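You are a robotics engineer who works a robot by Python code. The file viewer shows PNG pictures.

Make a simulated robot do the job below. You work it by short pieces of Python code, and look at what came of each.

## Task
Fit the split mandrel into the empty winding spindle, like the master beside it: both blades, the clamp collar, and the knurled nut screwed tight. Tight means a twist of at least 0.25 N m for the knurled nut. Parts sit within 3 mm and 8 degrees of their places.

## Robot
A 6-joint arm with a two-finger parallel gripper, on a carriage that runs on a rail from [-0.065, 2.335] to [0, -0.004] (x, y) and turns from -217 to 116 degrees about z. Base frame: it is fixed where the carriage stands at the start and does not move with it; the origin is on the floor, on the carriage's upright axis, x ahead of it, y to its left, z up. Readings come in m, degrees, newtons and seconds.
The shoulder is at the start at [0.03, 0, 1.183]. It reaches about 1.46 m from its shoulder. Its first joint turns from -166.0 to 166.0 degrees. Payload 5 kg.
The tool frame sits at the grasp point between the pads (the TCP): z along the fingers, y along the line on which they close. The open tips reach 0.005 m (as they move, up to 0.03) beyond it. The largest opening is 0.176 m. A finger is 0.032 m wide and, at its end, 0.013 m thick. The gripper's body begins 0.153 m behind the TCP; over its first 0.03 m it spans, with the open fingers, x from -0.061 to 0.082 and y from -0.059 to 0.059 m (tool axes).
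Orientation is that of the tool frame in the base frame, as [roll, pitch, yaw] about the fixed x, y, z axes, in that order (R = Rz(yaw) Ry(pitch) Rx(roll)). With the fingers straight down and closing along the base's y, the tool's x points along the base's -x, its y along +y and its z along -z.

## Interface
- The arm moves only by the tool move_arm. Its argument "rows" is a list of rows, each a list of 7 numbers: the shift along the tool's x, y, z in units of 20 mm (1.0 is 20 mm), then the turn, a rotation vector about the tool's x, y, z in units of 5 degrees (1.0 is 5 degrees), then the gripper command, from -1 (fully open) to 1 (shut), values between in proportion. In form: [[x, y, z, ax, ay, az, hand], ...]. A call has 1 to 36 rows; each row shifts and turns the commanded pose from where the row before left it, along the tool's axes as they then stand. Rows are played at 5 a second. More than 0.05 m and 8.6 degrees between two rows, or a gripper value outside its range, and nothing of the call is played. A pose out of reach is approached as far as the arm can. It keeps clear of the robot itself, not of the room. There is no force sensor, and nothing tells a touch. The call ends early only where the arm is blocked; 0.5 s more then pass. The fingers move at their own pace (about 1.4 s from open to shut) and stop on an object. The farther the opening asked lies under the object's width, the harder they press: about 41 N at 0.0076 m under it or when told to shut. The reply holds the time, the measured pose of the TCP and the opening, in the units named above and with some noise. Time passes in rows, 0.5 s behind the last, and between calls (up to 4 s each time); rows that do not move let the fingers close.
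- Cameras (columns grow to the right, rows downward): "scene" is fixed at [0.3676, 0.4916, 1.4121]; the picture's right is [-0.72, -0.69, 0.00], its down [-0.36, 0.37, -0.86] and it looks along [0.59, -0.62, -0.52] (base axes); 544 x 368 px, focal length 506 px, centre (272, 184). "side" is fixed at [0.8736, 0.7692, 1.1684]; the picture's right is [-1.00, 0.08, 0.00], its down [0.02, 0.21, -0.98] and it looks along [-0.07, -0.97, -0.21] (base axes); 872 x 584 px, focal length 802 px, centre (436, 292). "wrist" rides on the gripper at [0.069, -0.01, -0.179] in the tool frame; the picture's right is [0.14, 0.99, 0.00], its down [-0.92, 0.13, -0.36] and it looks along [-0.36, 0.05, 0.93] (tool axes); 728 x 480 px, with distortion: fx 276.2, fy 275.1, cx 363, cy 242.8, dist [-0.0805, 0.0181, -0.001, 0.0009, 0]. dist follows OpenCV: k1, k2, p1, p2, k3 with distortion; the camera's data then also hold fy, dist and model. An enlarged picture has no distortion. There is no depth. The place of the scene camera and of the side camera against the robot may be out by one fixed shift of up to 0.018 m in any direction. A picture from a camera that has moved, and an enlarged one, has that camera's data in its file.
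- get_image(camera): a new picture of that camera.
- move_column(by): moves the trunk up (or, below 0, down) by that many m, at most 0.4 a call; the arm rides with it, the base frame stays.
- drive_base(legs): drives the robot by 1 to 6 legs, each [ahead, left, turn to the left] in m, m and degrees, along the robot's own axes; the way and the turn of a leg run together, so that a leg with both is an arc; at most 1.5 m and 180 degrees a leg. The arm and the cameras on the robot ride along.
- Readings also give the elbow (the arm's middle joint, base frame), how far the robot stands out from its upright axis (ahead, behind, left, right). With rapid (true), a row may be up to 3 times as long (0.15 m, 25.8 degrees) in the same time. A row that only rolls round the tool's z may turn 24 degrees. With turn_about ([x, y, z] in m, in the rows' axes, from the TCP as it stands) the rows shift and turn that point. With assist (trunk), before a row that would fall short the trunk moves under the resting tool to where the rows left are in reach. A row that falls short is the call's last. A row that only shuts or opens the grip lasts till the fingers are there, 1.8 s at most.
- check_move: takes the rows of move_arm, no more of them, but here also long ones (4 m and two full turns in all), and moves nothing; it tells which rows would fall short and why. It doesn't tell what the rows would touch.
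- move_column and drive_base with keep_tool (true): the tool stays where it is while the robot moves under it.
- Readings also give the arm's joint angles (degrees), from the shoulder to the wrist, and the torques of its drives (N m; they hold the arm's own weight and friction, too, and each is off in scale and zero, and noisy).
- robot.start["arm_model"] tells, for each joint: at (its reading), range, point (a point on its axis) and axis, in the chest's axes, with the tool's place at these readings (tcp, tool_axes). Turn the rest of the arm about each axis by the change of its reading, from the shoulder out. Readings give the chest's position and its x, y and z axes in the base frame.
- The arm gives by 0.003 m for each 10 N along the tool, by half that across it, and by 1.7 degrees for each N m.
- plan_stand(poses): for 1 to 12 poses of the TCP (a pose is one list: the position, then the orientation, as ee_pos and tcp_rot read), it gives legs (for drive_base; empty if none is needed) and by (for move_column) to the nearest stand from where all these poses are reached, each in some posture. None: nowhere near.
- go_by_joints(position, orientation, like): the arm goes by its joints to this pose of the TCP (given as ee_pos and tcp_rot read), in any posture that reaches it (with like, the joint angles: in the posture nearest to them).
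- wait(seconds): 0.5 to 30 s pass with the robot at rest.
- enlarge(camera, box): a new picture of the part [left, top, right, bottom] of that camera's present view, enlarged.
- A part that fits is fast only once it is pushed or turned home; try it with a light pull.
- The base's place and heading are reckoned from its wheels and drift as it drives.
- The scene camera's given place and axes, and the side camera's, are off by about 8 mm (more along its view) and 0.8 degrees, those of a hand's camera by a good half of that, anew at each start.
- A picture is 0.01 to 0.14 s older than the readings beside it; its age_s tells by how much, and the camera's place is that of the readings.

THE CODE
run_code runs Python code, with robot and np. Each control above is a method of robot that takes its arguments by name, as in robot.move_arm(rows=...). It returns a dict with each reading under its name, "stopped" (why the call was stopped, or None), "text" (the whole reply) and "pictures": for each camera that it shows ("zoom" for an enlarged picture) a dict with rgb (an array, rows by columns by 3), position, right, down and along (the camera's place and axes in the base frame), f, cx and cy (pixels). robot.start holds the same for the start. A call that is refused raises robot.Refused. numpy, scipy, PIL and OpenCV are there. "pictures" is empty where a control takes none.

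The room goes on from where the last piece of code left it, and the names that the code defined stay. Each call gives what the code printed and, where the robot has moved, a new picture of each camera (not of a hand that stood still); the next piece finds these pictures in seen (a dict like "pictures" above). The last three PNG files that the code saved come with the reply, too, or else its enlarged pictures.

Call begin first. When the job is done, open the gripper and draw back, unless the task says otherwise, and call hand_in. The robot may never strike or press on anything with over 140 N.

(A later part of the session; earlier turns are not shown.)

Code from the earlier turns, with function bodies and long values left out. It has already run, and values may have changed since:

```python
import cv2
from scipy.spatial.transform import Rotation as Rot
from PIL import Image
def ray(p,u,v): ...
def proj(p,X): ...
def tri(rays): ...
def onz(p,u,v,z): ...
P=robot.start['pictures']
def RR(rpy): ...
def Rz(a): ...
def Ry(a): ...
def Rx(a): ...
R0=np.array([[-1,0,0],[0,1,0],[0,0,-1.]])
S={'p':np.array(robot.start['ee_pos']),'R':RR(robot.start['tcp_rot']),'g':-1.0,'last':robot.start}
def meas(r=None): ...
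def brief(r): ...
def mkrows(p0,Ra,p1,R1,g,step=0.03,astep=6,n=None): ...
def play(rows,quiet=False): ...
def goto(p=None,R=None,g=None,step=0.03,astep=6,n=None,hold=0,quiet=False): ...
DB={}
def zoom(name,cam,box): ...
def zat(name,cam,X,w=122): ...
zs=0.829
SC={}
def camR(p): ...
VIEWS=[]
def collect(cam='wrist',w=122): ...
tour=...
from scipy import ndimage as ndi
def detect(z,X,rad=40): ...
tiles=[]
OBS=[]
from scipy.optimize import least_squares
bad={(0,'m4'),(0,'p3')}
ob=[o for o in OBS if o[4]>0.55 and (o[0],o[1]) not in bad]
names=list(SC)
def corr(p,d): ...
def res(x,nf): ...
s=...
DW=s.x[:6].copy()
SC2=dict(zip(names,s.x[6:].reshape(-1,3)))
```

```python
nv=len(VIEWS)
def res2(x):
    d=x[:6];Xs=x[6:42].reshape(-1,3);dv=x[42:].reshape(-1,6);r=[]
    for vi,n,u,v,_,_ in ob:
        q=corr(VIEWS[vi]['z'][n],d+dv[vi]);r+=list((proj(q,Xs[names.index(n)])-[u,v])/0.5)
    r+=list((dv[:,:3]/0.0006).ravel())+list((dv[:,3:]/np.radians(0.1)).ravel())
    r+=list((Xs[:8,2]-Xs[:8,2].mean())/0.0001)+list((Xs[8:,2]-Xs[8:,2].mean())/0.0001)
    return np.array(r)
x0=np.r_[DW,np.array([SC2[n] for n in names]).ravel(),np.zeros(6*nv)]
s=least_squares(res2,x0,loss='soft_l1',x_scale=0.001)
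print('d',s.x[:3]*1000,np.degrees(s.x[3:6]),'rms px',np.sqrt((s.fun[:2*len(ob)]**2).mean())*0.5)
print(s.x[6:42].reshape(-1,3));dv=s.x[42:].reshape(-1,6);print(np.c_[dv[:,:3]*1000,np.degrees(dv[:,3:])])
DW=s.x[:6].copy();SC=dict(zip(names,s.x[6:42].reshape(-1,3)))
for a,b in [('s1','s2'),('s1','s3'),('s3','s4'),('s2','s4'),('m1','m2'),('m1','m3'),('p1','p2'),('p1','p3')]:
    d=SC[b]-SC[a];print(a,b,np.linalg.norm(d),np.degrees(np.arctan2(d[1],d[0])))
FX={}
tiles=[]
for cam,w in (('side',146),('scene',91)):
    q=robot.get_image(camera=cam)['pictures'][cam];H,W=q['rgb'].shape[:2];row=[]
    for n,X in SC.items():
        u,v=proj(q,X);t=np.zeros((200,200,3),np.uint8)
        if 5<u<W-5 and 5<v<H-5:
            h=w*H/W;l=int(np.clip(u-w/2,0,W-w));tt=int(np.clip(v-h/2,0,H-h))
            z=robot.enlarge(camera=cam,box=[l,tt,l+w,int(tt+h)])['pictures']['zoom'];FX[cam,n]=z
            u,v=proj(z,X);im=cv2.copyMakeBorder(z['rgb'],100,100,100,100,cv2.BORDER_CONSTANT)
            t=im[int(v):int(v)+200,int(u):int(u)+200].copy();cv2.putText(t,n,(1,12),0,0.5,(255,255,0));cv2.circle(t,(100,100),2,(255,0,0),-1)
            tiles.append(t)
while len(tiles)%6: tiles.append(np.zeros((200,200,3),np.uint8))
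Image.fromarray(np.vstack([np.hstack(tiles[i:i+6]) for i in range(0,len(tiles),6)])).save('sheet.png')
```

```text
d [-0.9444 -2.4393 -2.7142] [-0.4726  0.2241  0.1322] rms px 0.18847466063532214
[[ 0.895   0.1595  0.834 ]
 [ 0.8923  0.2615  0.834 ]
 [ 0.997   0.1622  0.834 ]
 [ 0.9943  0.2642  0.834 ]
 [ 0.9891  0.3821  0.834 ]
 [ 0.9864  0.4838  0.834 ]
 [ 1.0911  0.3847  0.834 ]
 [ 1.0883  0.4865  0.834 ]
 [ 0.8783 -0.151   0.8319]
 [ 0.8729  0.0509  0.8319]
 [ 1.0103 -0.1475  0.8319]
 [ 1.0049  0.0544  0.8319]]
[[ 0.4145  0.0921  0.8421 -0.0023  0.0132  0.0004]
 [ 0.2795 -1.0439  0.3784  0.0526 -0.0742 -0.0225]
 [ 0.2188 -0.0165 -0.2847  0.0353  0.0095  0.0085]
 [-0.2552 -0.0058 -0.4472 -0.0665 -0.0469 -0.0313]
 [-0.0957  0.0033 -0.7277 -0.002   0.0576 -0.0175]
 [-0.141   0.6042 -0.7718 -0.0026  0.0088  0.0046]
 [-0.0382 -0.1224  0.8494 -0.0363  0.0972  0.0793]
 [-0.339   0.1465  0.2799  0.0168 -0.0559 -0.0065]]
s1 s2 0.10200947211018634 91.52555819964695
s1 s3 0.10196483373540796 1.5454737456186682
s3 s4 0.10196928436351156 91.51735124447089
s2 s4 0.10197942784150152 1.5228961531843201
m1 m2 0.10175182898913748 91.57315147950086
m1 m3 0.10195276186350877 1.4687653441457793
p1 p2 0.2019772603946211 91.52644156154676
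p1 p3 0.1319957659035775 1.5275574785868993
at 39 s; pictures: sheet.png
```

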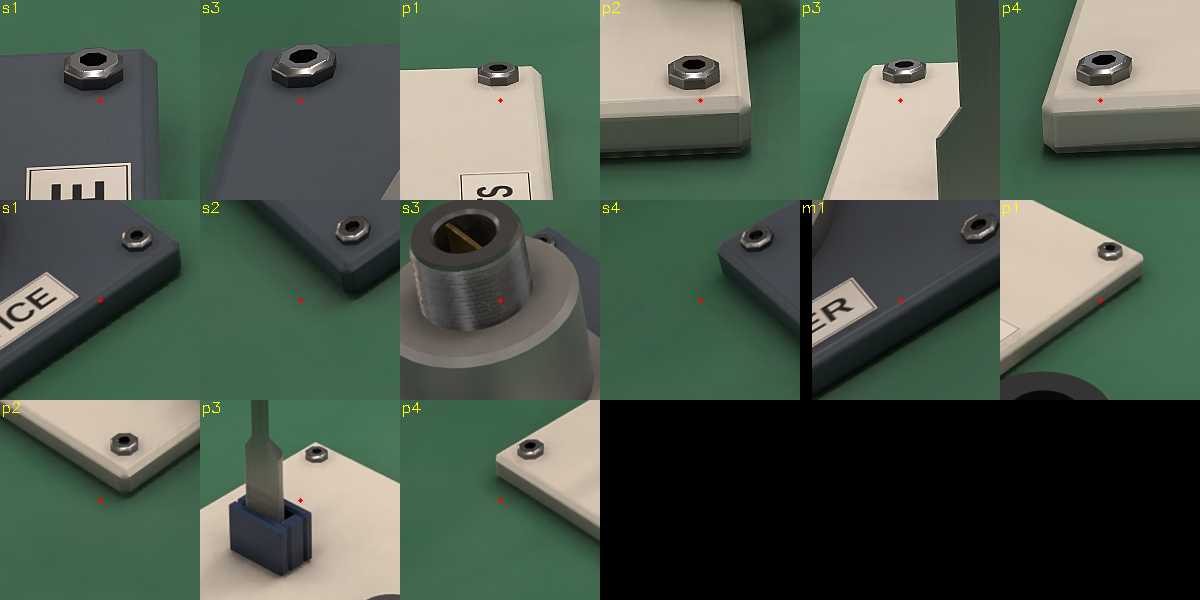

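```python
off={'side':{'s1':(93,59),'s3':(105,57),'p1':(98,68),'p2':(94,64),'p3':(104,65),'p4':(105,60)},
'scene':{'s1':(136,34),'s2':(152,25),'s4':(157,34),'m1':(179,23),'p1':(110,47),'p2':(124,40),'p3':(116,51),'p4':(130,45)}}
DC={'wrist':DW}
for cam in off:
    o=[]
    for n,(a,b) in off[cam].items():
        z=FX[cam,n];u,v=proj(z,SC[n]);u=int(u)-100+a;v=int(v)-100+b
        g=ndi.gaussian_filter(z['rgb'].astype(float).mean(2),0.7);k=18
        pa=g[v-k:v+k+1,u-k:u+k+1];lo=pa[k-1:k+2,k-1:k+2].mean()
        lab,_=ndi.label(pa<lo+18);c=ndi.center_of_mass(lab==lab[k,k]);uu,vv=u-k+c[1],v-k+c[0]
        if np.hypot(uu-u,vv-v)>2.5: uu,vv=u,v;print('manual',cam,n)
        o.append((n,uu,vv))
    def rs(d):
        r=[]
        for n,u,v in o: r+=list((proj(corr(FX[cam,n],d),SC[n])-[u,v])/0.5)
        return np.r_[r,d[:3]/0.012,d[3:]/np.radians(0.8)]
    s=least_squares(rs,np.zeros(6),x_scale=0.001);DC[cam]=s.x
    print(cam,s.x[:3]*1000,np.degrees(s.x[3:]),np.round(s.fun[:-6]*0.5,2))
SP=np.mean([SC['s%d'%i] for i in (1,2,3,4)],0);MS=np.mean([SC['m%d'%i] for i in (1,2,3,4)],0);print(SP,MS)
def getc(cam): 
    q=corr(robot.get_image(camera=cam)['pictures'][cam],DC[cam]);q['cam']=cam;return q
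def zat(name,cam,X,w=None,pnp=None):
    q=getc(cam);H,W=q['rgb'].shape[:2]
    w=w or int(np.ceil(W/6))
    u,v=proj(q,X);h=w*H/W
    l=int(np.clip(u-w/2,0,W-w));t=int(np.clip(v-h/2,0,H-h))
    z=robot.enlarge(camera=cam,box=[l,t,l+w,int(round(t+h))])['pictures']['zoom']
    z=corr(z,DC[cam] if pnp is None else pnp);z['cam']=cam;z['pose']=meas();DB[name]=z;return z
def pnp(show=True):
    q=getc('wrist');H,W=q['rgb'].shape[:2];o=[];w=122
    for n,X in SC.items():
        d=(X-q['position']);d/=np.linalg.norm(d)
        if d@q['along']<0.6: continue
        u,v=proj(q,X)
        if not(20<u<W-20 and 20<v<H-20): continue
        h=w*H/W;l=int(np.clip(u-w/2,0,W-w));t=int(np.clip(v-h/2,0,H-h))
        z=robot.enlarge(camera='wrist',box=[l,t,l+w,int(t+h)])['pictures']['zoom']
        dd=detect(corr(z,DW),X,rad=22)
        if dd is not None and dd[1]>0.55 and 0.55<dd[2]<1.7: o.append((n,z,dd[0]))
    def rs(d):
        r=[]
        for n,z,uv in o: r+=list((proj(corr(z,DW+d),SC[n])-uv)/0.4)
        return np.r_[r,d[:3]/0.0007,d[3:]/np.radians(0.1)]
    s=least_squares(rs,np.zeros(6),x_scale=0.001,loss='cauchy',f_scale=3)
    if show: print('pnp',[a[0] for a in o],'dpos base mm',np.round(camR(q)@s.x[:3]*1000,2),'drot base',np.round(camR(q)@np.degrees(s.x[3:]),2),'res',np.round(np.abs(s.fun[:-6]).reshape(-1,2).max(1)*0.4,1))
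    return DW+s.x
def save(name,z,marks=(),lines=(),grid=False):
    im=z['rgb'].copy()
    for X in marks:
        u,v=proj(z,X);cv2.drawMarker(im,(int(round(u)),int(round(v))),(255,0,0),cv2.MARKER_CROSS,9,1)
    for L in lines:
        pts=np.array([proj(z,X) for X in L]);cv2.polylines(im,[np.round(pts*16).astype(np.int32)],False,(255,0,255),1,cv2.LINE_AA,4)
    Image.fromarray(im).save(name+'.png')
def circ(c,r,z=None,n=48):
    a=np.linspace(0,2*np.pi,n+1);return np.c_[c[0]+r*np.cos(a),c[1]+r*np.sin(a),np.full(n+1,c[2] if z is None else z)]
z=zat('c_sp_side','side',[SP[0],SP[1],0.89]);save('a',z)
z=zat('c_bl_side','side',[0.975,-0.04,0.885],w=200);save('b',z)
d=pnp();z=zat('c_sp_w','wrist',[SP[0],SP[1],0.89],pnp=d);save('c',z)
```

```text
side [ 2.3949 -2.6618 -7.5165] [-0.4704 -0.0979 -0.2209] [-0.01 -0.09  0.12 -0.17  0.22 -0.06 -0.07  0.13 -0.12 -0.12 -0.14  0.31]
scene [ -2.5505  -3.8691 -23.9846] [-1.118  -0.1339  0.1115] [ 0.06  0.2  -0.08 -0.1   0.02 -0.36 -0.03  0.27 -0.03 -0.04 -0.04 -0.09 -0.02  0.13  0.13  0.  ]
[0.9447 0.2118 0.834 ] [1.0387 0.4343 0.834 ]
pnp ['s1', 's2', 's3', 's4', 'm1', 'm3', 'p1', 'p2', 'p3', 'p4'] dpos base mm [ 0.15 -0.35 -0.33] drot base [-0.05  0.    0.01] res [0.2 0.2 0.  0.1 0.1 0.2 0.1 0.2 0.2 0.3]
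at 39 s; pictures: a.png, b.png, c.png
```

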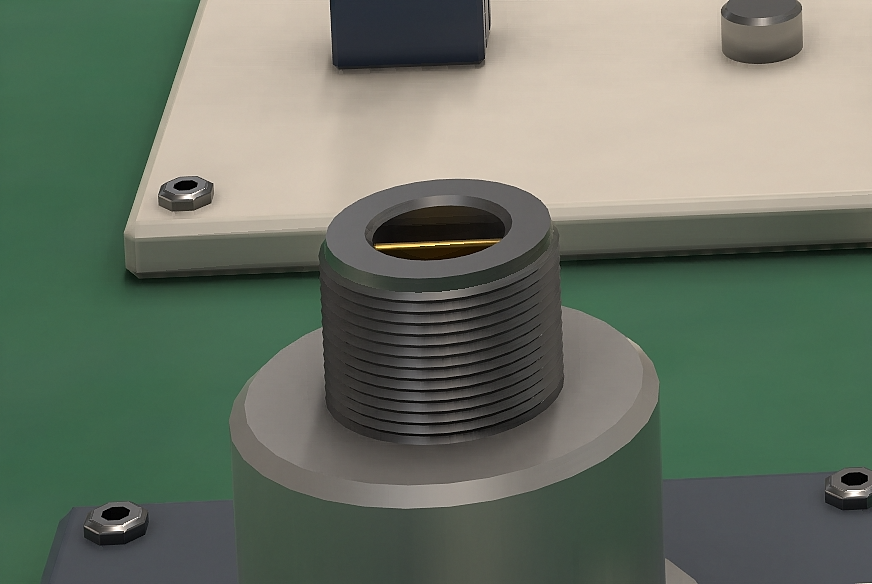

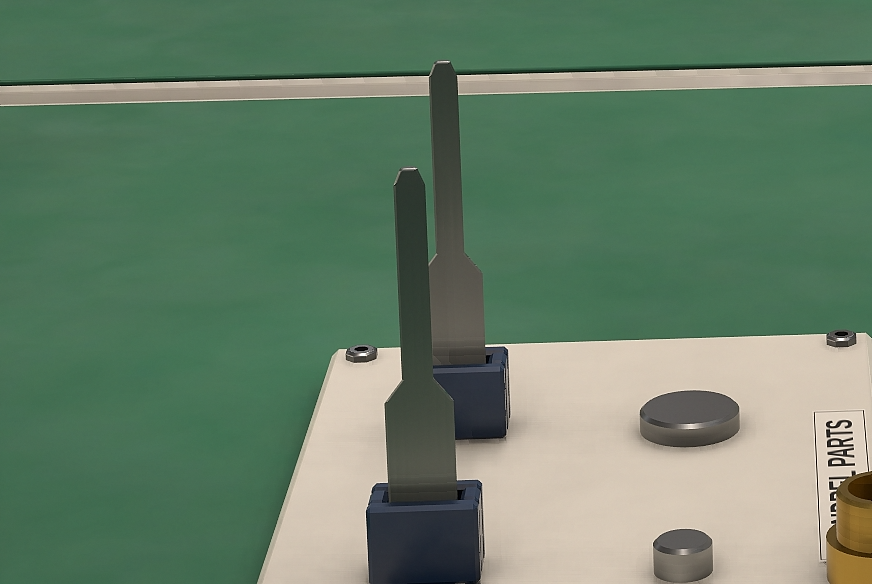

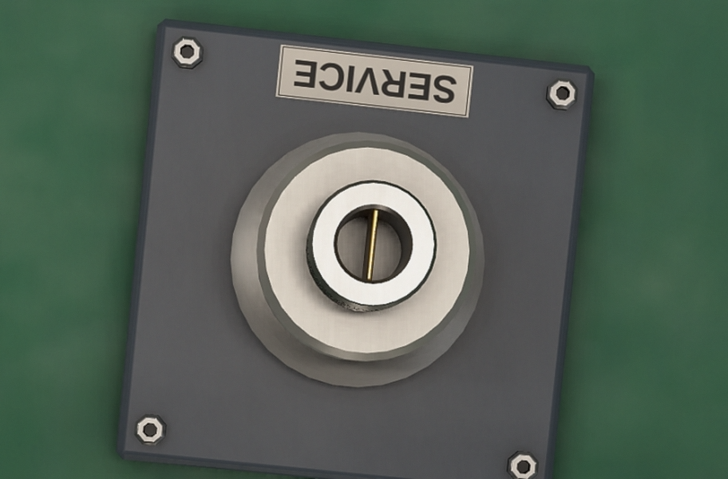

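```python
zs_,zw=DB['c_sp_side'],DB['c_sp_w']
X,e=tri([ray(zs_,438.5,227),ray(zw,373,243)]);print('top',X,e)
zt=X[2]
for nm,z,pp in [('outer',zs_,[(326,232),(550,222)]),('chamfer',zs_,[(364,230),(512,224)]),('bore',zs_,[(372,238),(505,231)]),('thread',zs_,[(319,255),(559,240)])]:
    a,b=[onz(z,*p,zt) for p in pp];print(nm,np.linalg.norm(a-b),(a+b)/2)
print('div',onz(zw,376,210,zt-0.002),onz(zw,370,279,zt-0.002),onz(zs_,374,246,zt-0.002),onz(zs_,500,241,zt-0.002))
goto([1.035,-0.03,1.02],R0,hold=3);S['last']=robot.wait(seconds=1)
d=pnp()
z=zat('d_A','wrist',[0.975,-0.092,0.89],pnp=d);save('a',z)
z=zat('d_B','wrist',[0.972,-0.004,0.89],pnp=d);save('b',z)
z=zat('d_bl_scene','scene',[0.975,-0.045,0.885]);save('c',z)
```

```text
top [0.9446 0.2119 0.8995] [4.5021524375244454e-05, 4.5021524375253114e-05]
outer 0.027908367214864657 [0.9446 0.2119 0.8995]
chamfer 0.01845330839703116 [0.9447 0.2119 0.8995]
bore 0.016495157697601296 [0.9444 0.214  0.8995]
thread 0.029563204309384226 [0.9439 0.2176 0.8995]
div [0.9367 0.2117 0.8975] [0.9527 0.2124 0.8975] [0.9527 0.2126 0.8975] [0.937  0.2122 0.8975]
t 41.7 pos [ 1.0354 -0.0292  1.0216] rot [-180.0, 0.3, 179.9] gap 0.1763 | err mm [0.4 0.8 1.6] deg [-0.  -0.3 -0.1] stopped None
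pnp ['s1', 's2', 's3', 's4', 'm1', 'm3', 'm4', 'p1', 'p2', 'p3', 'p4'] dpos base mm [-0.01 -0.48  0.3 ] drot base [-0.02 -0.02  0.  ] res [0.2 0.6 1.2 0.2 0.5 0.1 0.3 0.2 0.2 0.2 0.3]
at 43 s; pictures: scene, wrist, side, a.png, b.png, c.png
```

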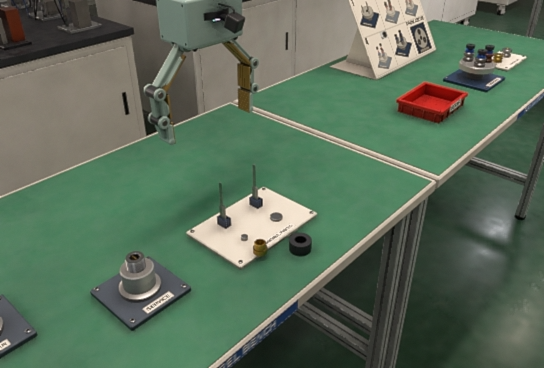

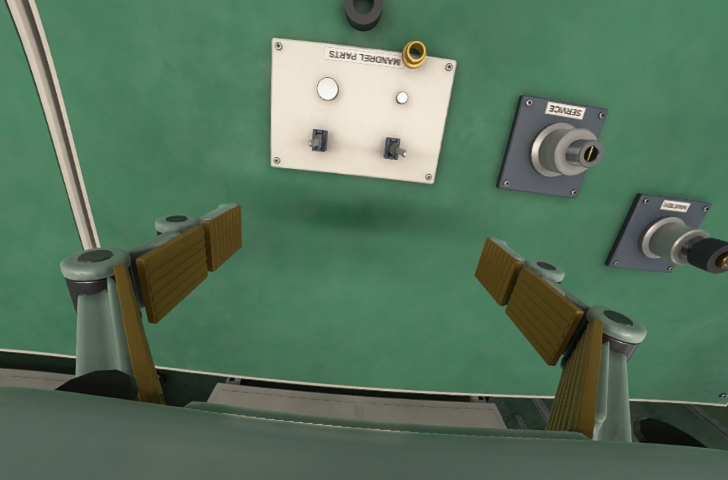

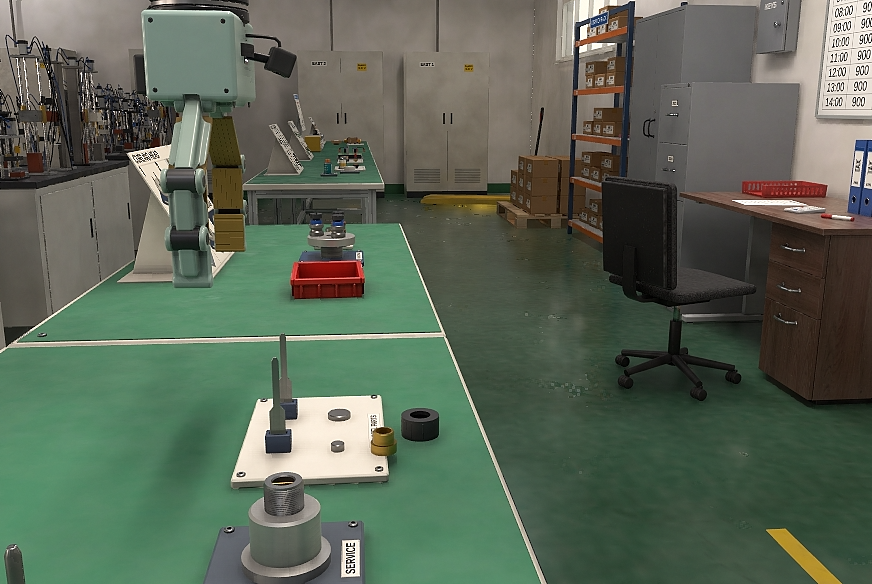

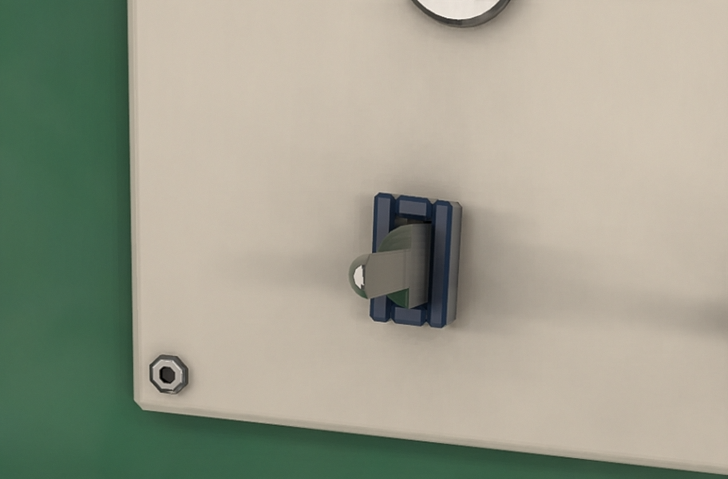

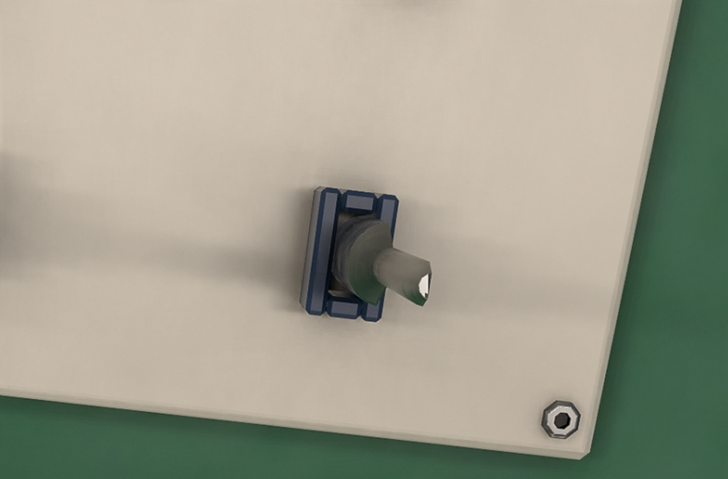

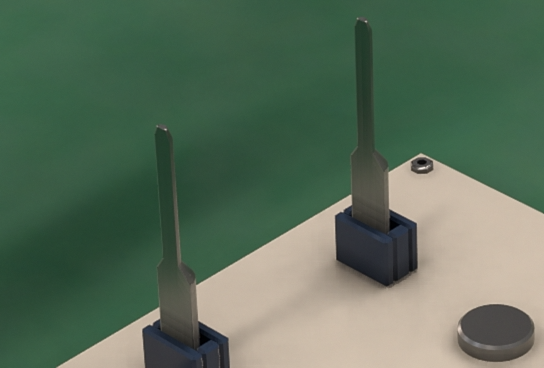

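```python
zb=DB['c_bl_side'];zsn=DB['d_bl_scene']
tipB,e=tri([ray(zb,409,169),ray(DB['d_B'],424,286),ray(zsn,162,126)]);print('tipB',tipB,e)
tipA,e=tri([ray(zb,442,62),ray(DB['d_A'],360,275),ray(zsn,362,19)]);print('tipA',tipA,e)
def ony(p,u,v,y):
    o,d=ray(p,u,v);return o+d*(y-o[1])/d[1]
def onx(p,u,v,x):
    o,d=ray(p,u,v);return o+d*(x-o[0])/d[0]
yB=tipB[1]+0.001
for nm,uv in dict(a=(394,186),b=(425,184),c=(402,379),d=(433,377),e=(385,403),f=(454,400),g=(389,502),h=(457,500),i=(367,512),j=(478,510),k=(368,582)).items(): print(nm,ony(zb,*uv,yB))
print('master tip',tri([ray(corr(DB['a_ms'],DW),466,450),ray(corr(DB['b_ms2'],DW),370,449),ray(corr(P['side'],DC['side']),13,546)]))
goto([0.945,0.12,1.03],Rz(90)@R0,g=-1,hold=2)
goto(g=1.0,n=1,hold=3);S['last']=robot.wait(seconds=1);brief(S['last'])
z=zat('f_side','side',S['p']+[0,0,0.02],w=220);save('a',z,marks=[meas()[0]])
z=zat('f_w','wrist',S['p'],w=240);save('b',z,marks=[meas()[0]])
z=zat('f_sc','scene',S['p'],w=120);save('c',z,marks=[meas()[0]])
```

```text
tipB [0.9753 0.0016 0.9301] [0.00022391314516664702, 5.481543758513536e-05, 0.000189214669690793]
tipA [ 0.9776 -0.0882  0.9301] [0.00014066044550338762, 0.00027878631443028476, 0.00017629763895650368]
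a [0.9786 0.0026 0.9263]
b [0.9716 0.0026 0.9267]
c [0.9787 0.0026 0.8795]
d [0.9716 0.0026 0.8799]
e [0.9828 0.0026 0.8738]
f [0.967  0.0026 0.8741]
g [0.983  0.0026 0.8492]
h [0.9673 0.0026 0.8493]
i [0.9881 0.0026 0.8469]
j [0.9625 0.0026 0.8467]
k [0.9887 0.0026 0.8293]
master tip (array([1.038 , 0.4341, 0.9786]), [0.0008305900850131962, 0.000566879073398749, 0.0002649558794324508])
t 46.3 pos [0.9469 0.1183 1.0306] rot [-179.8, -0.1, -90.2] gap 0.1763 | err mm [ 1.9 -1.7  0.6] deg [-0.1 -0.2 -0.2] stopped None
t 49.1 pos [0.9467 0.1185 1.0304] rot [-179.8, 0.0, -90.2] gap 0.0002 | err mm [ 1.7 -1.5  0.4] deg [-0.  -0.2 -0.2] stopped None
t 50.1 pos [0.9467 0.1185 1.0304] rot [-179.8, 0.0, -90.2] gap 0.0002 | err mm [ 1.7 -1.5  0.4] deg [-0.  -0.2 -0.2] stopped None
at 50 s; pictures: scene, wrist, side, a.png, b.png, c.png
```

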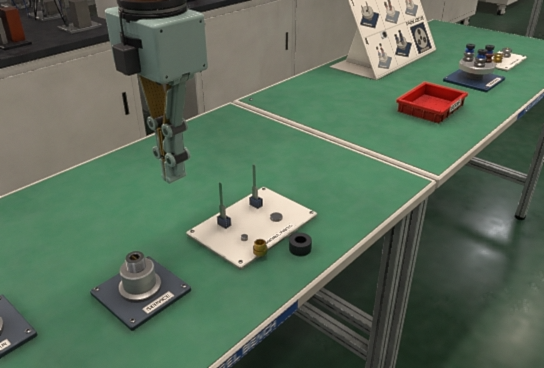

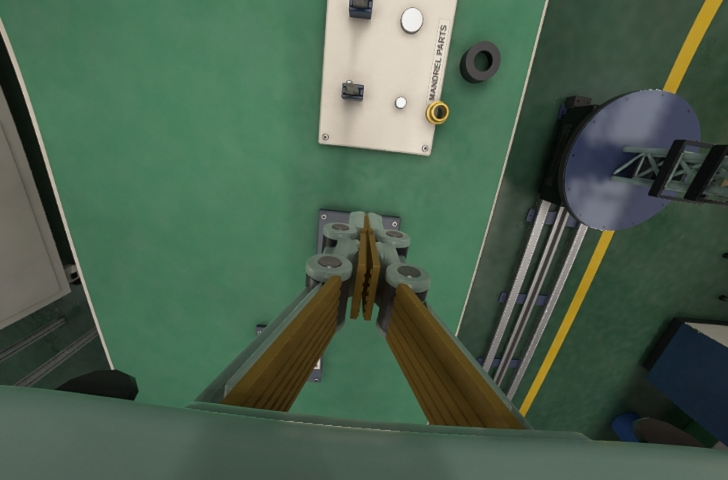

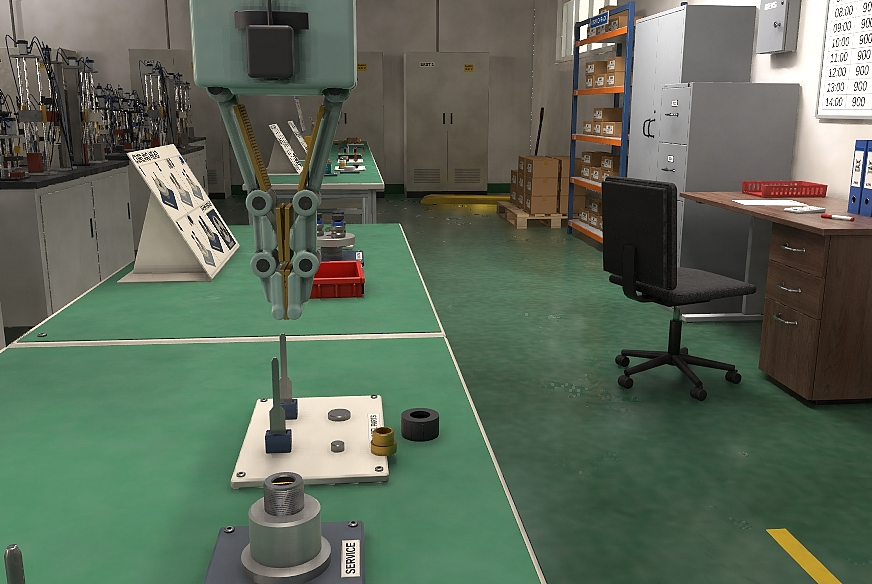

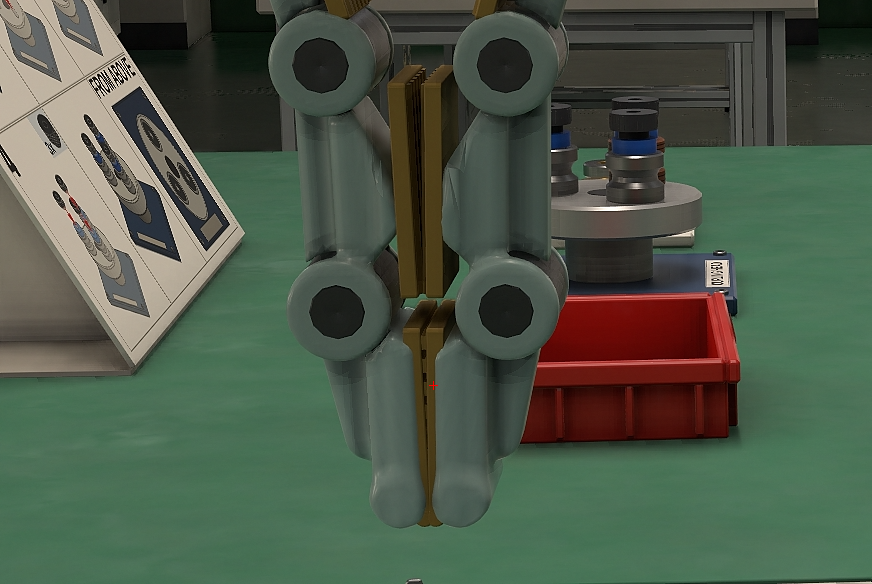

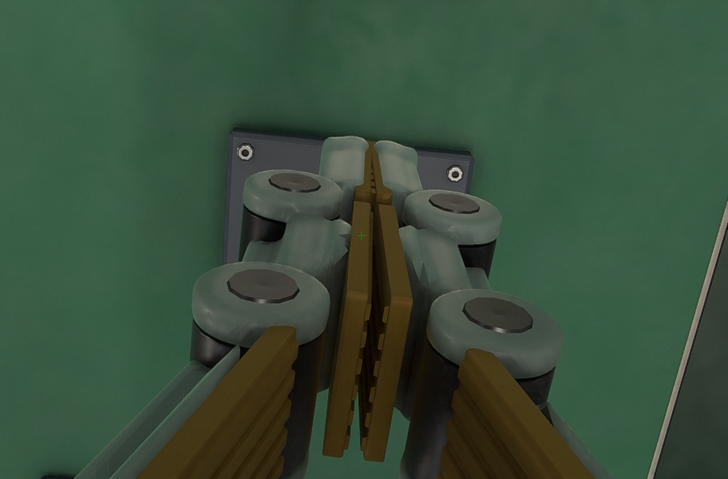

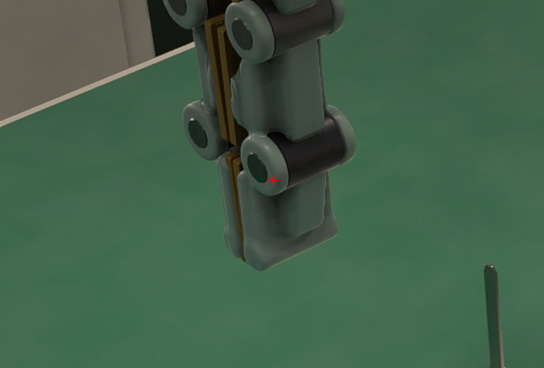

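```python
z=DB['f_side'];p,R=meas()
print('tcp',p,proj(z,p))
for uv in [(430,526),(424,332),(370,495),(492,495),(289,310),(560,310)]: print(uv,(ony(z,*uv,p[1]+0.016)-p)*1000)
ims=[]
for gap in (0.012,0.025,0.045,0.065):
    g=1-2*gap/0.1763
    goto(g=g,n=1,hold=2,quiet=True);S['last']=robot.wait(seconds=0.5);print(gap,S['last']['finger_gap'])
    z=zat('f_side_%d'%(gap*1000),'side',S['p']+[0,0,0.0],w=180);p,R=meas()
    im=z['rgb'].copy()
    for dz in (-0.03,-0.02,-0.01,0,0.01):
        a=proj(z,p+[0.06,0.016,dz]);b=proj(z,p+[-0.06,0.016,dz]);cv2.line(im,tuple(np.round(a).astype(int).tolist()),tuple(np.round(b).astype(int).tolist()),(255,0,255),1)
    a=proj(z,p+[0,0.016,-0.04]);b=proj(z,p+[0,0.016,0.04]);cv2.line(im,tuple(np.round(a).astype(int).tolist()),tuple(np.round(b).astype(int).tolist()),(255,0,255),1)
    ims.append(im[100:584,100:772])
Image.fromarray(np.vstack([np.hstack(ims[:2]),np.hstack(ims[2:])])).save('a.png')
```

```text
tcp [0.9467 0.1185 1.0304] [433.1709 384.9867]
(430, 526) [ -0.0604  16.     -26.2872]
(424, 332) [-0.393  16.     14.5095]
(370, 495) [ 11.8843  16.     -19.5083]
(492, 495) [-12.9455  16.     -19.8875]
(289, 310) [26.4619 16.     19.3553]
(560, 310) [-27.9672  16.      18.7674]
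0.012 0.012
0.025 0.0247
0.045 0.0447
0.065 0.065
at 56 s; pictures: scene, wrist, side, a.png
```

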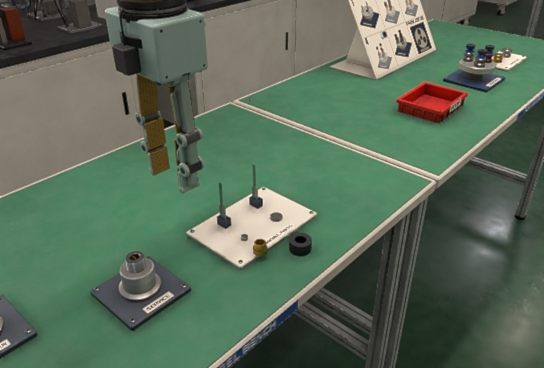

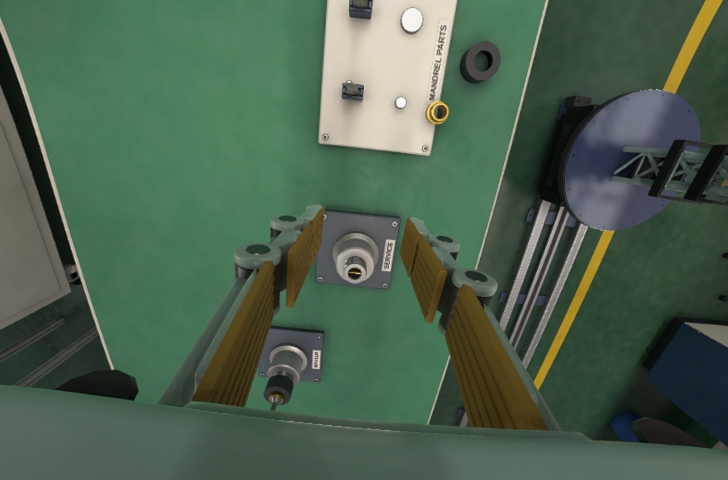

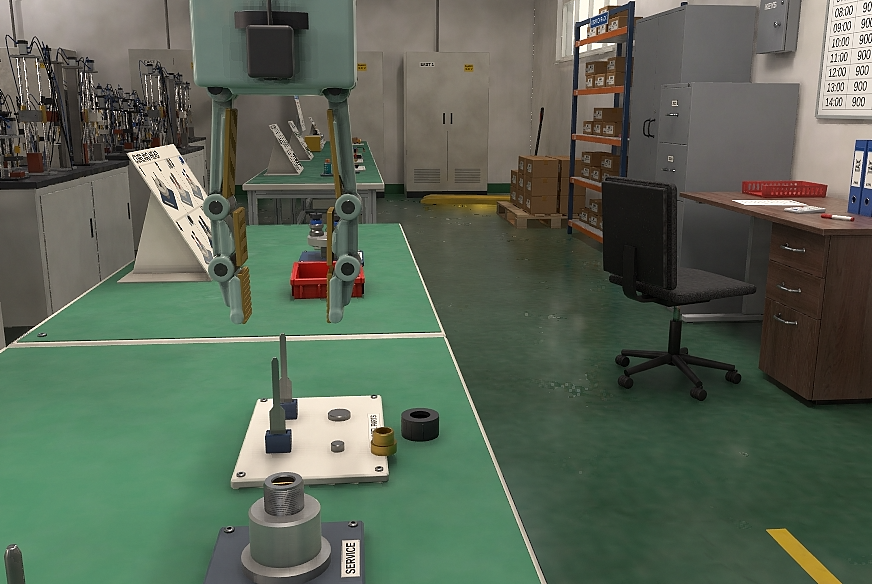

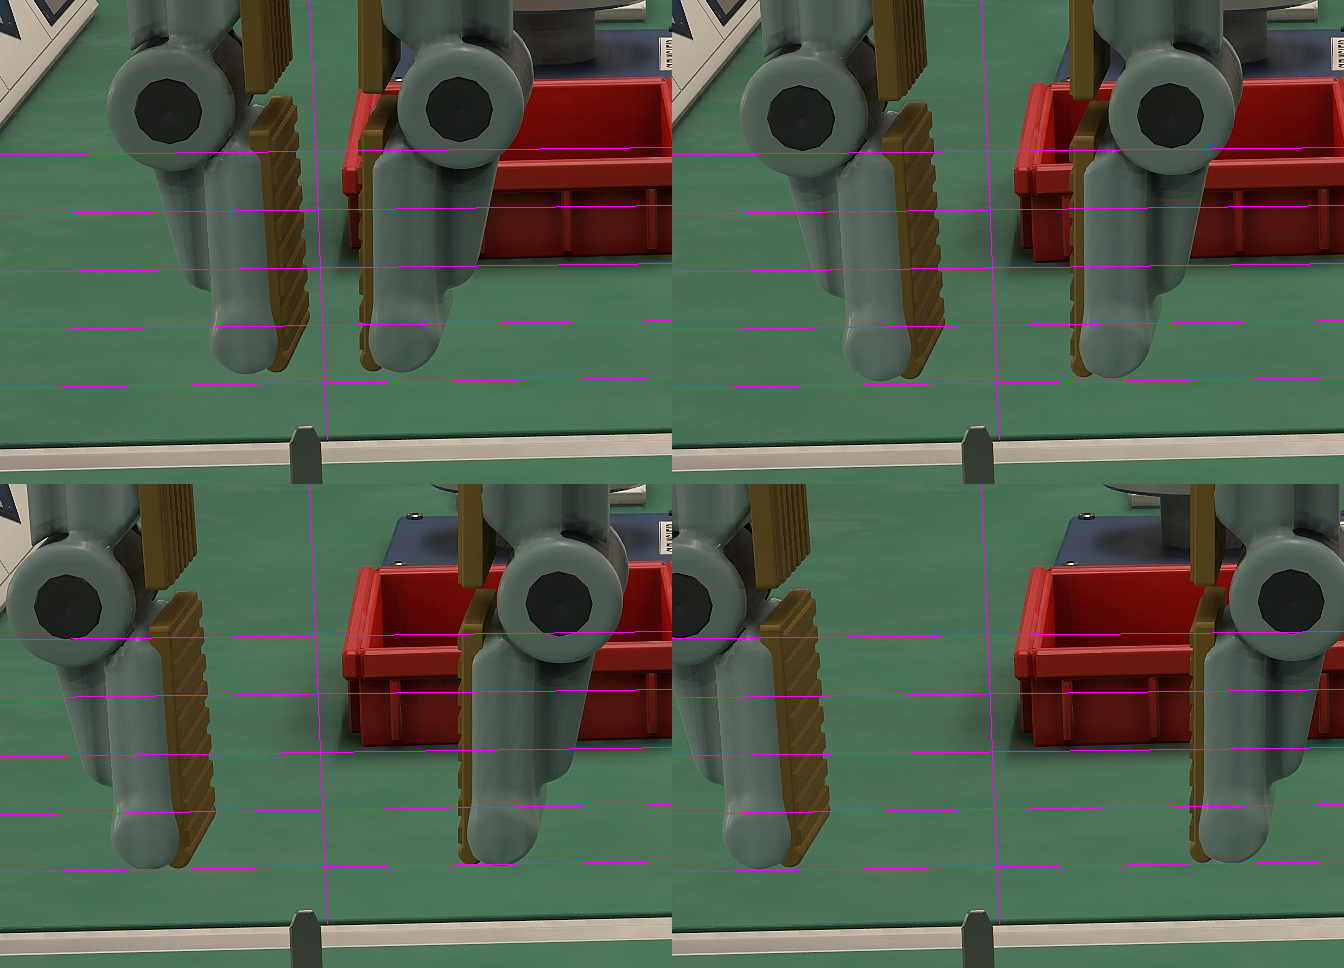

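```python
goto([0.945,0.15,1.05],Rz(1.5)@R0,g=1-2*0.03/0.1763,hold=3)
def toolR():
    return meas()[1]
p0=S['p'].copy()
for ax in range(3):
    print('axis',ax)
    for dlt in (0.5,0.5,0.5,0.5,0.5,0.5,-0.5,-0.5,-0.5,-0.5,-0.5,-0.5):
        p=S['p'].copy();p[ax]+=dlt/1000
        r=goto(p,hold=1,quiet=True);print(np.round((S['p']-p0)*1000,1),np.round((meas()[0]-p0)*1000,1),r['tcp_rot'],r['chest position'])
```

```text
t 59.8 pos [0.9454 0.1491 1.0512] rot [179.9, 0.1, -178.7] gap 0.03 | err mm [ 0.4 -0.9  1.2] deg [ 0.1 -0.1 -0.2] stopped None
axis 0
[0.5 0.  0. ] [ 0.5 -1.   1.2] [179.9, 0.1, -178.7] [-0.0005, -0.0004, 1.1829]
[1. 0. 0.] [ 1.9  0.6 -0.3] [179.9, 0.1, -178.7] [-0.0005, -0.0004, 1.1829]
[1.5 0.  0. ] [ 2.7 -1.1 -0. ] [179.9, 0.1, -178.7] [-0.0004, -0.0005, 1.1829]
[2. 0. 0.] [2.5 0.2 0.5] [179.9, 0.1, -178.7] [-0.0004, -0.0003, 1.1829]
[2.5 0.  0. ] [2.3 0.1 0.4] [179.9, 0.1, -178.7] [-0.0005, -0.0004, 1.1829]
[3. 0. 0.] [ 4.1 -2.2  0.9] [179.9, 0.1, -178.7] [-0.0004, -0.0005, 1.1829]
[2.5 0.  0. ] [ 3.3  0.3 -0.7] [179.9, 0.1, -178.7] [-0.0006, -0.0003, 1.1829]
[2. 0. 0.] [ 3.4  0.2 -0.7] [179.9, 0.1, -178.7] [-0.0005, -0.0004, 1.1829]
[1.5 0.  0. ] [ 1.7 -1.   0.8] [179.9, 0.1, -178.7] [-0.0006, -0.0005, 1.1829]
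[1. 0. 0.] [2.5 0.3 0.2] [179.9, 0.1, -178.7] [-0.0006, -0.0003, 1.1829]
[0.5 0.  0. ] [2.6 0.3 0.3] [179.9, 0.1, -178.7] [-0.0005, -0.0004, 1.1829]
[0. 0. 0.] [2.6 0.2 0.3] [179.9, 0.1, -178.7] [-0.0005, -0.0004, 1.1829]
axis 1
[0.  0.5 0. ] [ 0.7  0.5 -0.9] [179.9, 0.1, -178.7] [-0.0006, -0.0003, 1.1829]
[0. 1. 0.] [ 0.7  0.4 -0.8] [179.9, 0.1, -178.7] [-0.0005, -0.0004, 1.1829]
[0.  1.5 0. ] [1.1 1.8 1.2] [179.9, 0.1, -178.7] [-0.0006, -0.0003, 1.1829]
[0. 2. 0.] [1.2 1.7 1.3] [179.9, 0.1, -178.7] [-0.0005, -0.0004, 1.1829]
[0.  2.5 0. ] [1.5 1.3 1. ] [179.9, 0.1, -178.7] [-0.0004, -0.0003, 1.1829]
[0. 3. 0.] [0.8 2.2 0.5] [179.9, 0.1, -178.7] [-0.0005, -0.0004, 1.1829]
[0.  2.5 0. ] [ 1.5  2.2 -0.3] [179.9, 0.1, -178.7] [-0.0004, -0.0005, 1.1829]
[0. 2. 0.] [ 1.4  2.3 -0.3] [179.9, 0.1, -178.7] [-0.0005, -0.0004, 1.1829]
[0.  1.5 0. ] [ 1.4  2.3 -0.3] [179.9, 0.1, -178.7] [-0.0005, -0.0004, 1.1829]
[0. 1. 0.] [ 1.5  1.3 -0.2] [179.9, 0.1, -178.7] [-0.0005, -0.0003, 1.1829]
[0.  0.5 0. ] [ 2.9  0.2 -0.1] [179.9, 0.1, -178.7] [-0.0004, -0.0005, 1.1829]
[0. 0. 0.] [ 0.7 -0.6 -0.1] [179.9, 0.1, -178.7] [-0.0006, -0.0005, 1.1829]
axis 2
[0.  0.  0.5] [ 0.9 -0.4  0.7] [179.9, 0.1, -178.7] [-0.0006, -0.0004, 1.1829]
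[0. 0. 1.] [ 1.  -0.4  0.5] [179.9, 0.1, -178.7] [-0.0005, -0.0004, 1.1829]
[0.  0.  1.5] [0.7 0.3 2.6] [179.9, 0.1, -178.7] [-0.0006, -0.0004, 1.1829]
[0. 0. 2.] [ 1.6 -1.9  1.8] [179.9, 0.1, -178.7] [-0.0005, -0.0005, 1.1829]
[0.  0.  2.5] [ 1.6 -1.8  1.8] [179.9, 0.1, -178.7] [-0.0005, -0.0004, 1.1829]
[0. 0. 3.] [ 1.3 -0.3  3.4] [179.9, 0.1, -178.7] [-0.0005, -0.0004, 1.1829]
[0.  0.  2.5] [ 1.3 -0.4  3.3] [179.9, 0.1, -178.7] [-0.0005, -0.0004, 1.1829]
[0. 0. 2.] [ 2.3 -1.3  3. ] [179.9, 0.1, -178.7] [-0.0004, -0.0004, 1.1829]
[0.  0.  1.5] [ 2.3 -1.4  3.2] [179.9, 0.1, -178.7] [-0.0005, -0.0004, 1.1829]
[0. 0. 1.] [ 2.  -0.8  2.3] [179.9, 0.1, -178.7] [-0.0005, -0.0004, 1.1829]
[0.  0.  0.5] [ 1.5 -2.1  0.2] [179.9, 0.1, -178.7] [-0.0006, -0.0004, 1.1829]
[0. 0. 0.] [ 1.5 -2.1  0.2] [179.9, 0.1, -178.7] [-0.0005, -0.0004, 1.1829]
at 79 s; pictures: scene, wrist, side
```

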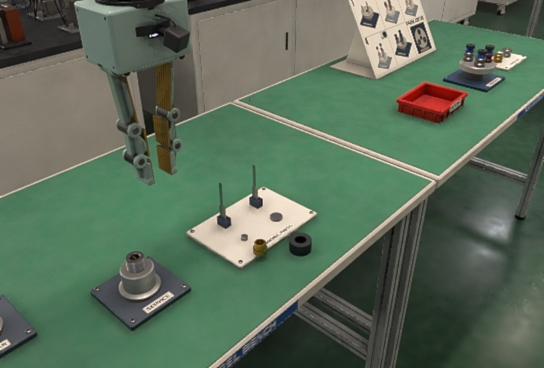

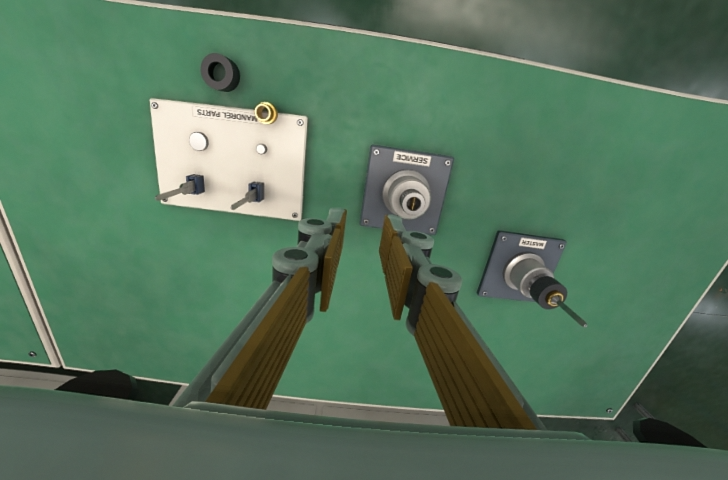

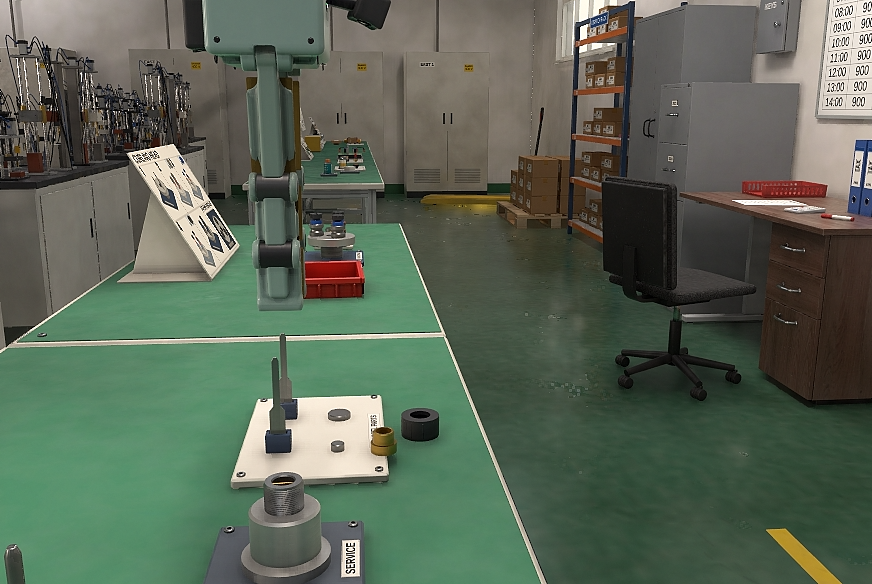

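```python
def campose():
    d=pnp(show=False);q=robot.get_image(camera='wrist')['pictures']['wrist'];c=corr(q,d);c0=corr(q,DW)
    return c,c0
ref=None
for ax,dlt in [(0,0),(0,0.5),(0,0.5),(0,0.5),(0,0.5),(1,0.5),(1,0.5),(1,0.5),(1,0.5),(2,-0.5),(2,-0.5),(2,-0.5),(2,-0.5),(0,-2),(1,-2),(2,2)]:
    p=S['p'].copy();p[ax]+=dlt/1000
    r=goto(p,hold=2,quiet=True);c,c0=campose()
    if ref is None:
        ref=(camR(c).T@(S['p']-c['position']),camR(c0).T@(S['p']-c0['position']),camR(c))
    tv=c['position']+camR(c)@ref[0];t0=c0['position']+camR(c0)@ref[0]
    print('cmd',np.round((S['p']-p0)*1000,1),'ee',np.round((meas()[0]-p0)*1000,1),'camdata',np.round((t0-p0)*1000,1),'vision',np.round((tv-p0)*1000,2),np.round(Rot.from_matrix(camR(c)@ref[2].T).as_rotvec(degrees=True),2))
Image.fromarray(np.zeros((4,4,3),np.uint8)).save('x.png')
```

```text
cmd [0. 0. 0.] ee [ 1.5 -2.1  0.1] camdata [ 1.6 -0.2  0. ] vision [ 0. -0.  0.] [0. 0. 0.]
cmd [0.5 0.  0. ] ee [ 1.5 -2.1  0.1] camdata [ 1.6 -0.2  0. ] vision [-0.02  0.    0.  ] [ 0.   -0.01  0.  ]
cmd [1. 0. 0.] ee [ 1.5 -2.1  0.1] camdata [ 1.6 -0.2  0. ] vision [-0.01  0.02 -0.  ] [-0. -0. -0.]
cmd [1.5 0.  0. ] ee [ 4.4 -0.7 -1.4] camdata [ 2.   0.8 -1.8] vision [ 1.36  0.04 -0.94] [-0.   -0.02 -0.  ]
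cmd [2. 0. 0.] ee [ 4.3 -0.7 -1.4] camdata [ 1.8  0.7 -1.8] vision [ 1.26  0.03 -1.05] [-0.01 -0.04  0.  ]
cmd [2.  0.5 0. ] ee [ 3.5  0.7 -0.2] camdata [ 1.9  0.8 -1.4] vision [ 1.36  0.82 -0.53] [-0.03 -0.03  0.01]
cmd [2. 1. 0.] ee [ 3.4  0.7 -0.1] camdata [ 1.8  0.8 -1.3] vision [ 1.3   0.74 -0.57] [-0.   -0.03  0.  ]
cmd [2.  1.5 0. ] ee [3.5 0.6 0.1] camdata [ 2.4  3.1 -1.7] vision [ 1.59  2.29 -0.5 ] [-0.02  0.03  0.01]
cmd [2. 2. 0.] ee [ 3.5  0.5 -0. ] camdata [ 2.4  3.  -1.7] vision [ 1.52  2.21 -0.59] [-0.01  0.01 -0.  ]
cmd [ 2.   2.  -0.5] ee [ 3.5  0.5 -0. ] camdata [ 2.4  3.  -1.7] vision [ 1.54  2.2  -0.58] [-0.01  0.02 -0.  ]
cmd [ 2.  2. -1.] ee [ 3.4  2.4 -1.4] camdata [ 1.1  2.2 -2.2] vision [ 1.28  2.16 -1.59] [-0.   -0.01 -0.  ]
cmd [ 2.   2.  -1.5] ee [ 3.4  2.4 -1.4] camdata [ 1.1  2.2 -2.2] vision [ 1.4   2.2  -1.61] [-0.01 -0.01 -0.  ]
cmd [ 2.  2. -2.] ee [ 2.9  2.  -2.6] camdata [ 1.5  3.  -3.2] vision [ 1.48  2.19 -2.59] [-0.01  0.    0.01]
cmd [-0.  2. -2.] ee [ 3.   1.3 -2.8] camdata [ 0.1  2.5 -2.5] vision [-0.21  2.29 -2.64] [-0.02 -0.06 -0.  ]
cmd [-0.  0. -2.] ee [ 1.1 -1.8 -1.2] camdata [-1.6  0.1 -2.2] vision [-0.75  0.22 -1.69] [ 0.01 -0.05 -0.02]
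cmd [-0.  0.  0.] ee [1.  0.1 0.2] camdata [ 0.9  1.1 -0.7] vision [-0.79  0.74 -0.36] [-0.01  0.04 -0.  ]
at 90 s; pictures: scene, wrist, side
```

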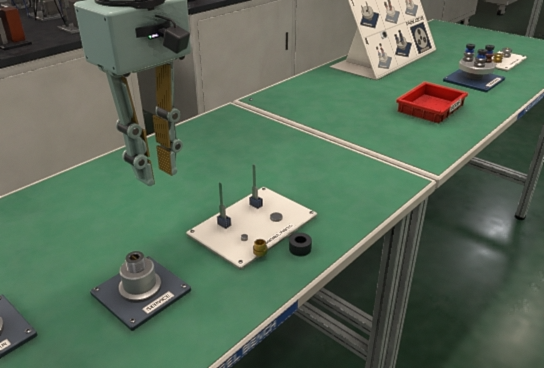

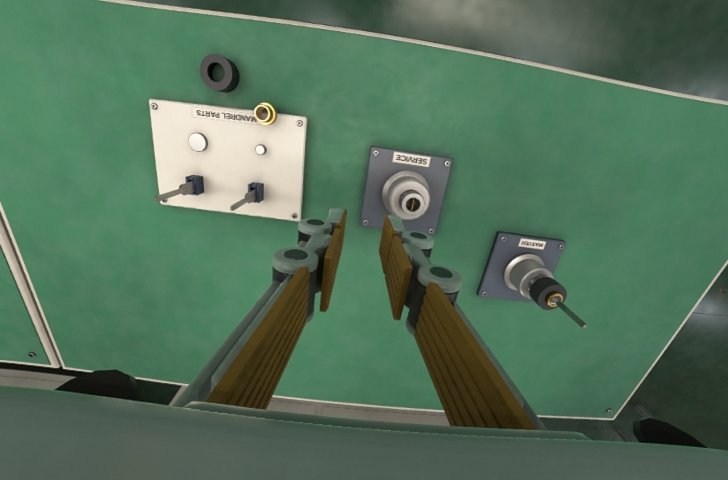

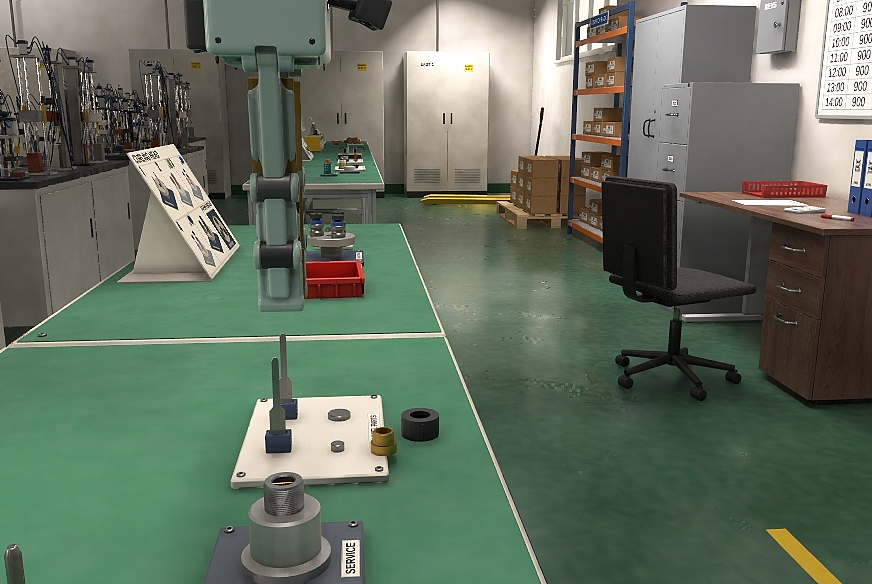

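```python
SAMP=[]
for vi,V in enumerate(VIEWS):
    c=corr(V['full'],DW+dv[vi]);p,R=V['pose'];SAMP.append((camR(c).T@(p-c['position']),camR(c).T@R))
def camtool():
    t=np.mean([s[0] for s in SAMP],0);R=Rot.from_matrix([s[1] for s in SAMP]).mean().as_matrix();return t,R
t,Rct=camtool();print('cam in tool',-Rct.T@t,np.std([s[0] for s in SAMP],0)*1000)
Rn=camR(corr(VIEWS[0]['full'],DW));print('nominal+corr',np.array([0.069,-0.01,-0.179])+Rct.T@DW[:3])
CT=(-Rct@((-Rct.T@t+np.array([0.069,-0.01,-0.179])+Rct.T@DW[:3])/2),Rct)
def vis(show=True):
    d=pnp(show=False);S['d']=d;c=corr(robot.get_image(camera='wrist')['pictures']['wrist'],d)
    p=c['position']+camR(c)@CT[0];R=camR(c)@CT[1];S['vp'],S['vR']=p,R
    if show: print('vis',p,'minus cmd',np.round((p-S['p'])*1000,2),'rot err',np.round(Rot.from_matrix(R@S['R'].T).as_rotvec(degrees=True),2),'minus ee',np.round((p-meas()[0])*1000,1))
    return p,R
def G(gap): return float(1-2*gap/0.1763)
def blank(): Image.fromarray(np.zeros((4,4,3),np.uint8)).save('x.png')
vis()
goto([0.974,0.001,1.0],Rz(1.5)@R0,g=G(0.025),hold=3);vis()
goto([0.974,0.001,0.97],step=0.01,hold=3);vis()
z=zat('g1','wrist',tipB,pnp=S['d']);save('a',z,marks=[tipB])
z=zat('g1s','side',tipB);save('b',z,marks=[tipB])
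```

```text
cam in tool [ 0.0724 -0.0116 -0.1813] [0.7477 0.7543 0.8647]
nominal+corr [ 0.0721 -0.0114 -0.1806]
vis [0.9462 0.1497 1.0506] minus cmd [ 1.19 -0.34  0.57] rot err [ 0.03 -0.05 -0.09] minus ee [ 0.2 -0.4  0.4]
t 92.0 pos [0.9761 0.0008 1.0018] rot [179.8, 0.1, -178.7] gap 0.025 | err mm [ 2.1 -0.2  1.8] deg [ 0.2 -0.1 -0.2] stopped None
vis [ 0.9757 -0.0006  1.0018] minus cmd [ 1.71 -1.56  1.82] rot err [ 0.16 -0.08 -0.08] minus ee [-0.4 -1.4  0. ]
t 93.3 pos [ 0.9744 -0.0001  0.9706] rot [179.9, 0.1, -178.7] gap 0.025 | err mm [ 0.4 -1.1  0.6] deg [ 0.1 -0.1 -0.2] stopped None
vis [ 0.9745 -0.0005  0.9712] minus cmd [ 0.51 -1.48  1.25] rot err [ 0.06 -0.07 -0.08] minus ee [ 0.1 -0.4  0.6]
at 93 s; pictures: scene, wrist, side, a.png, b.png
```

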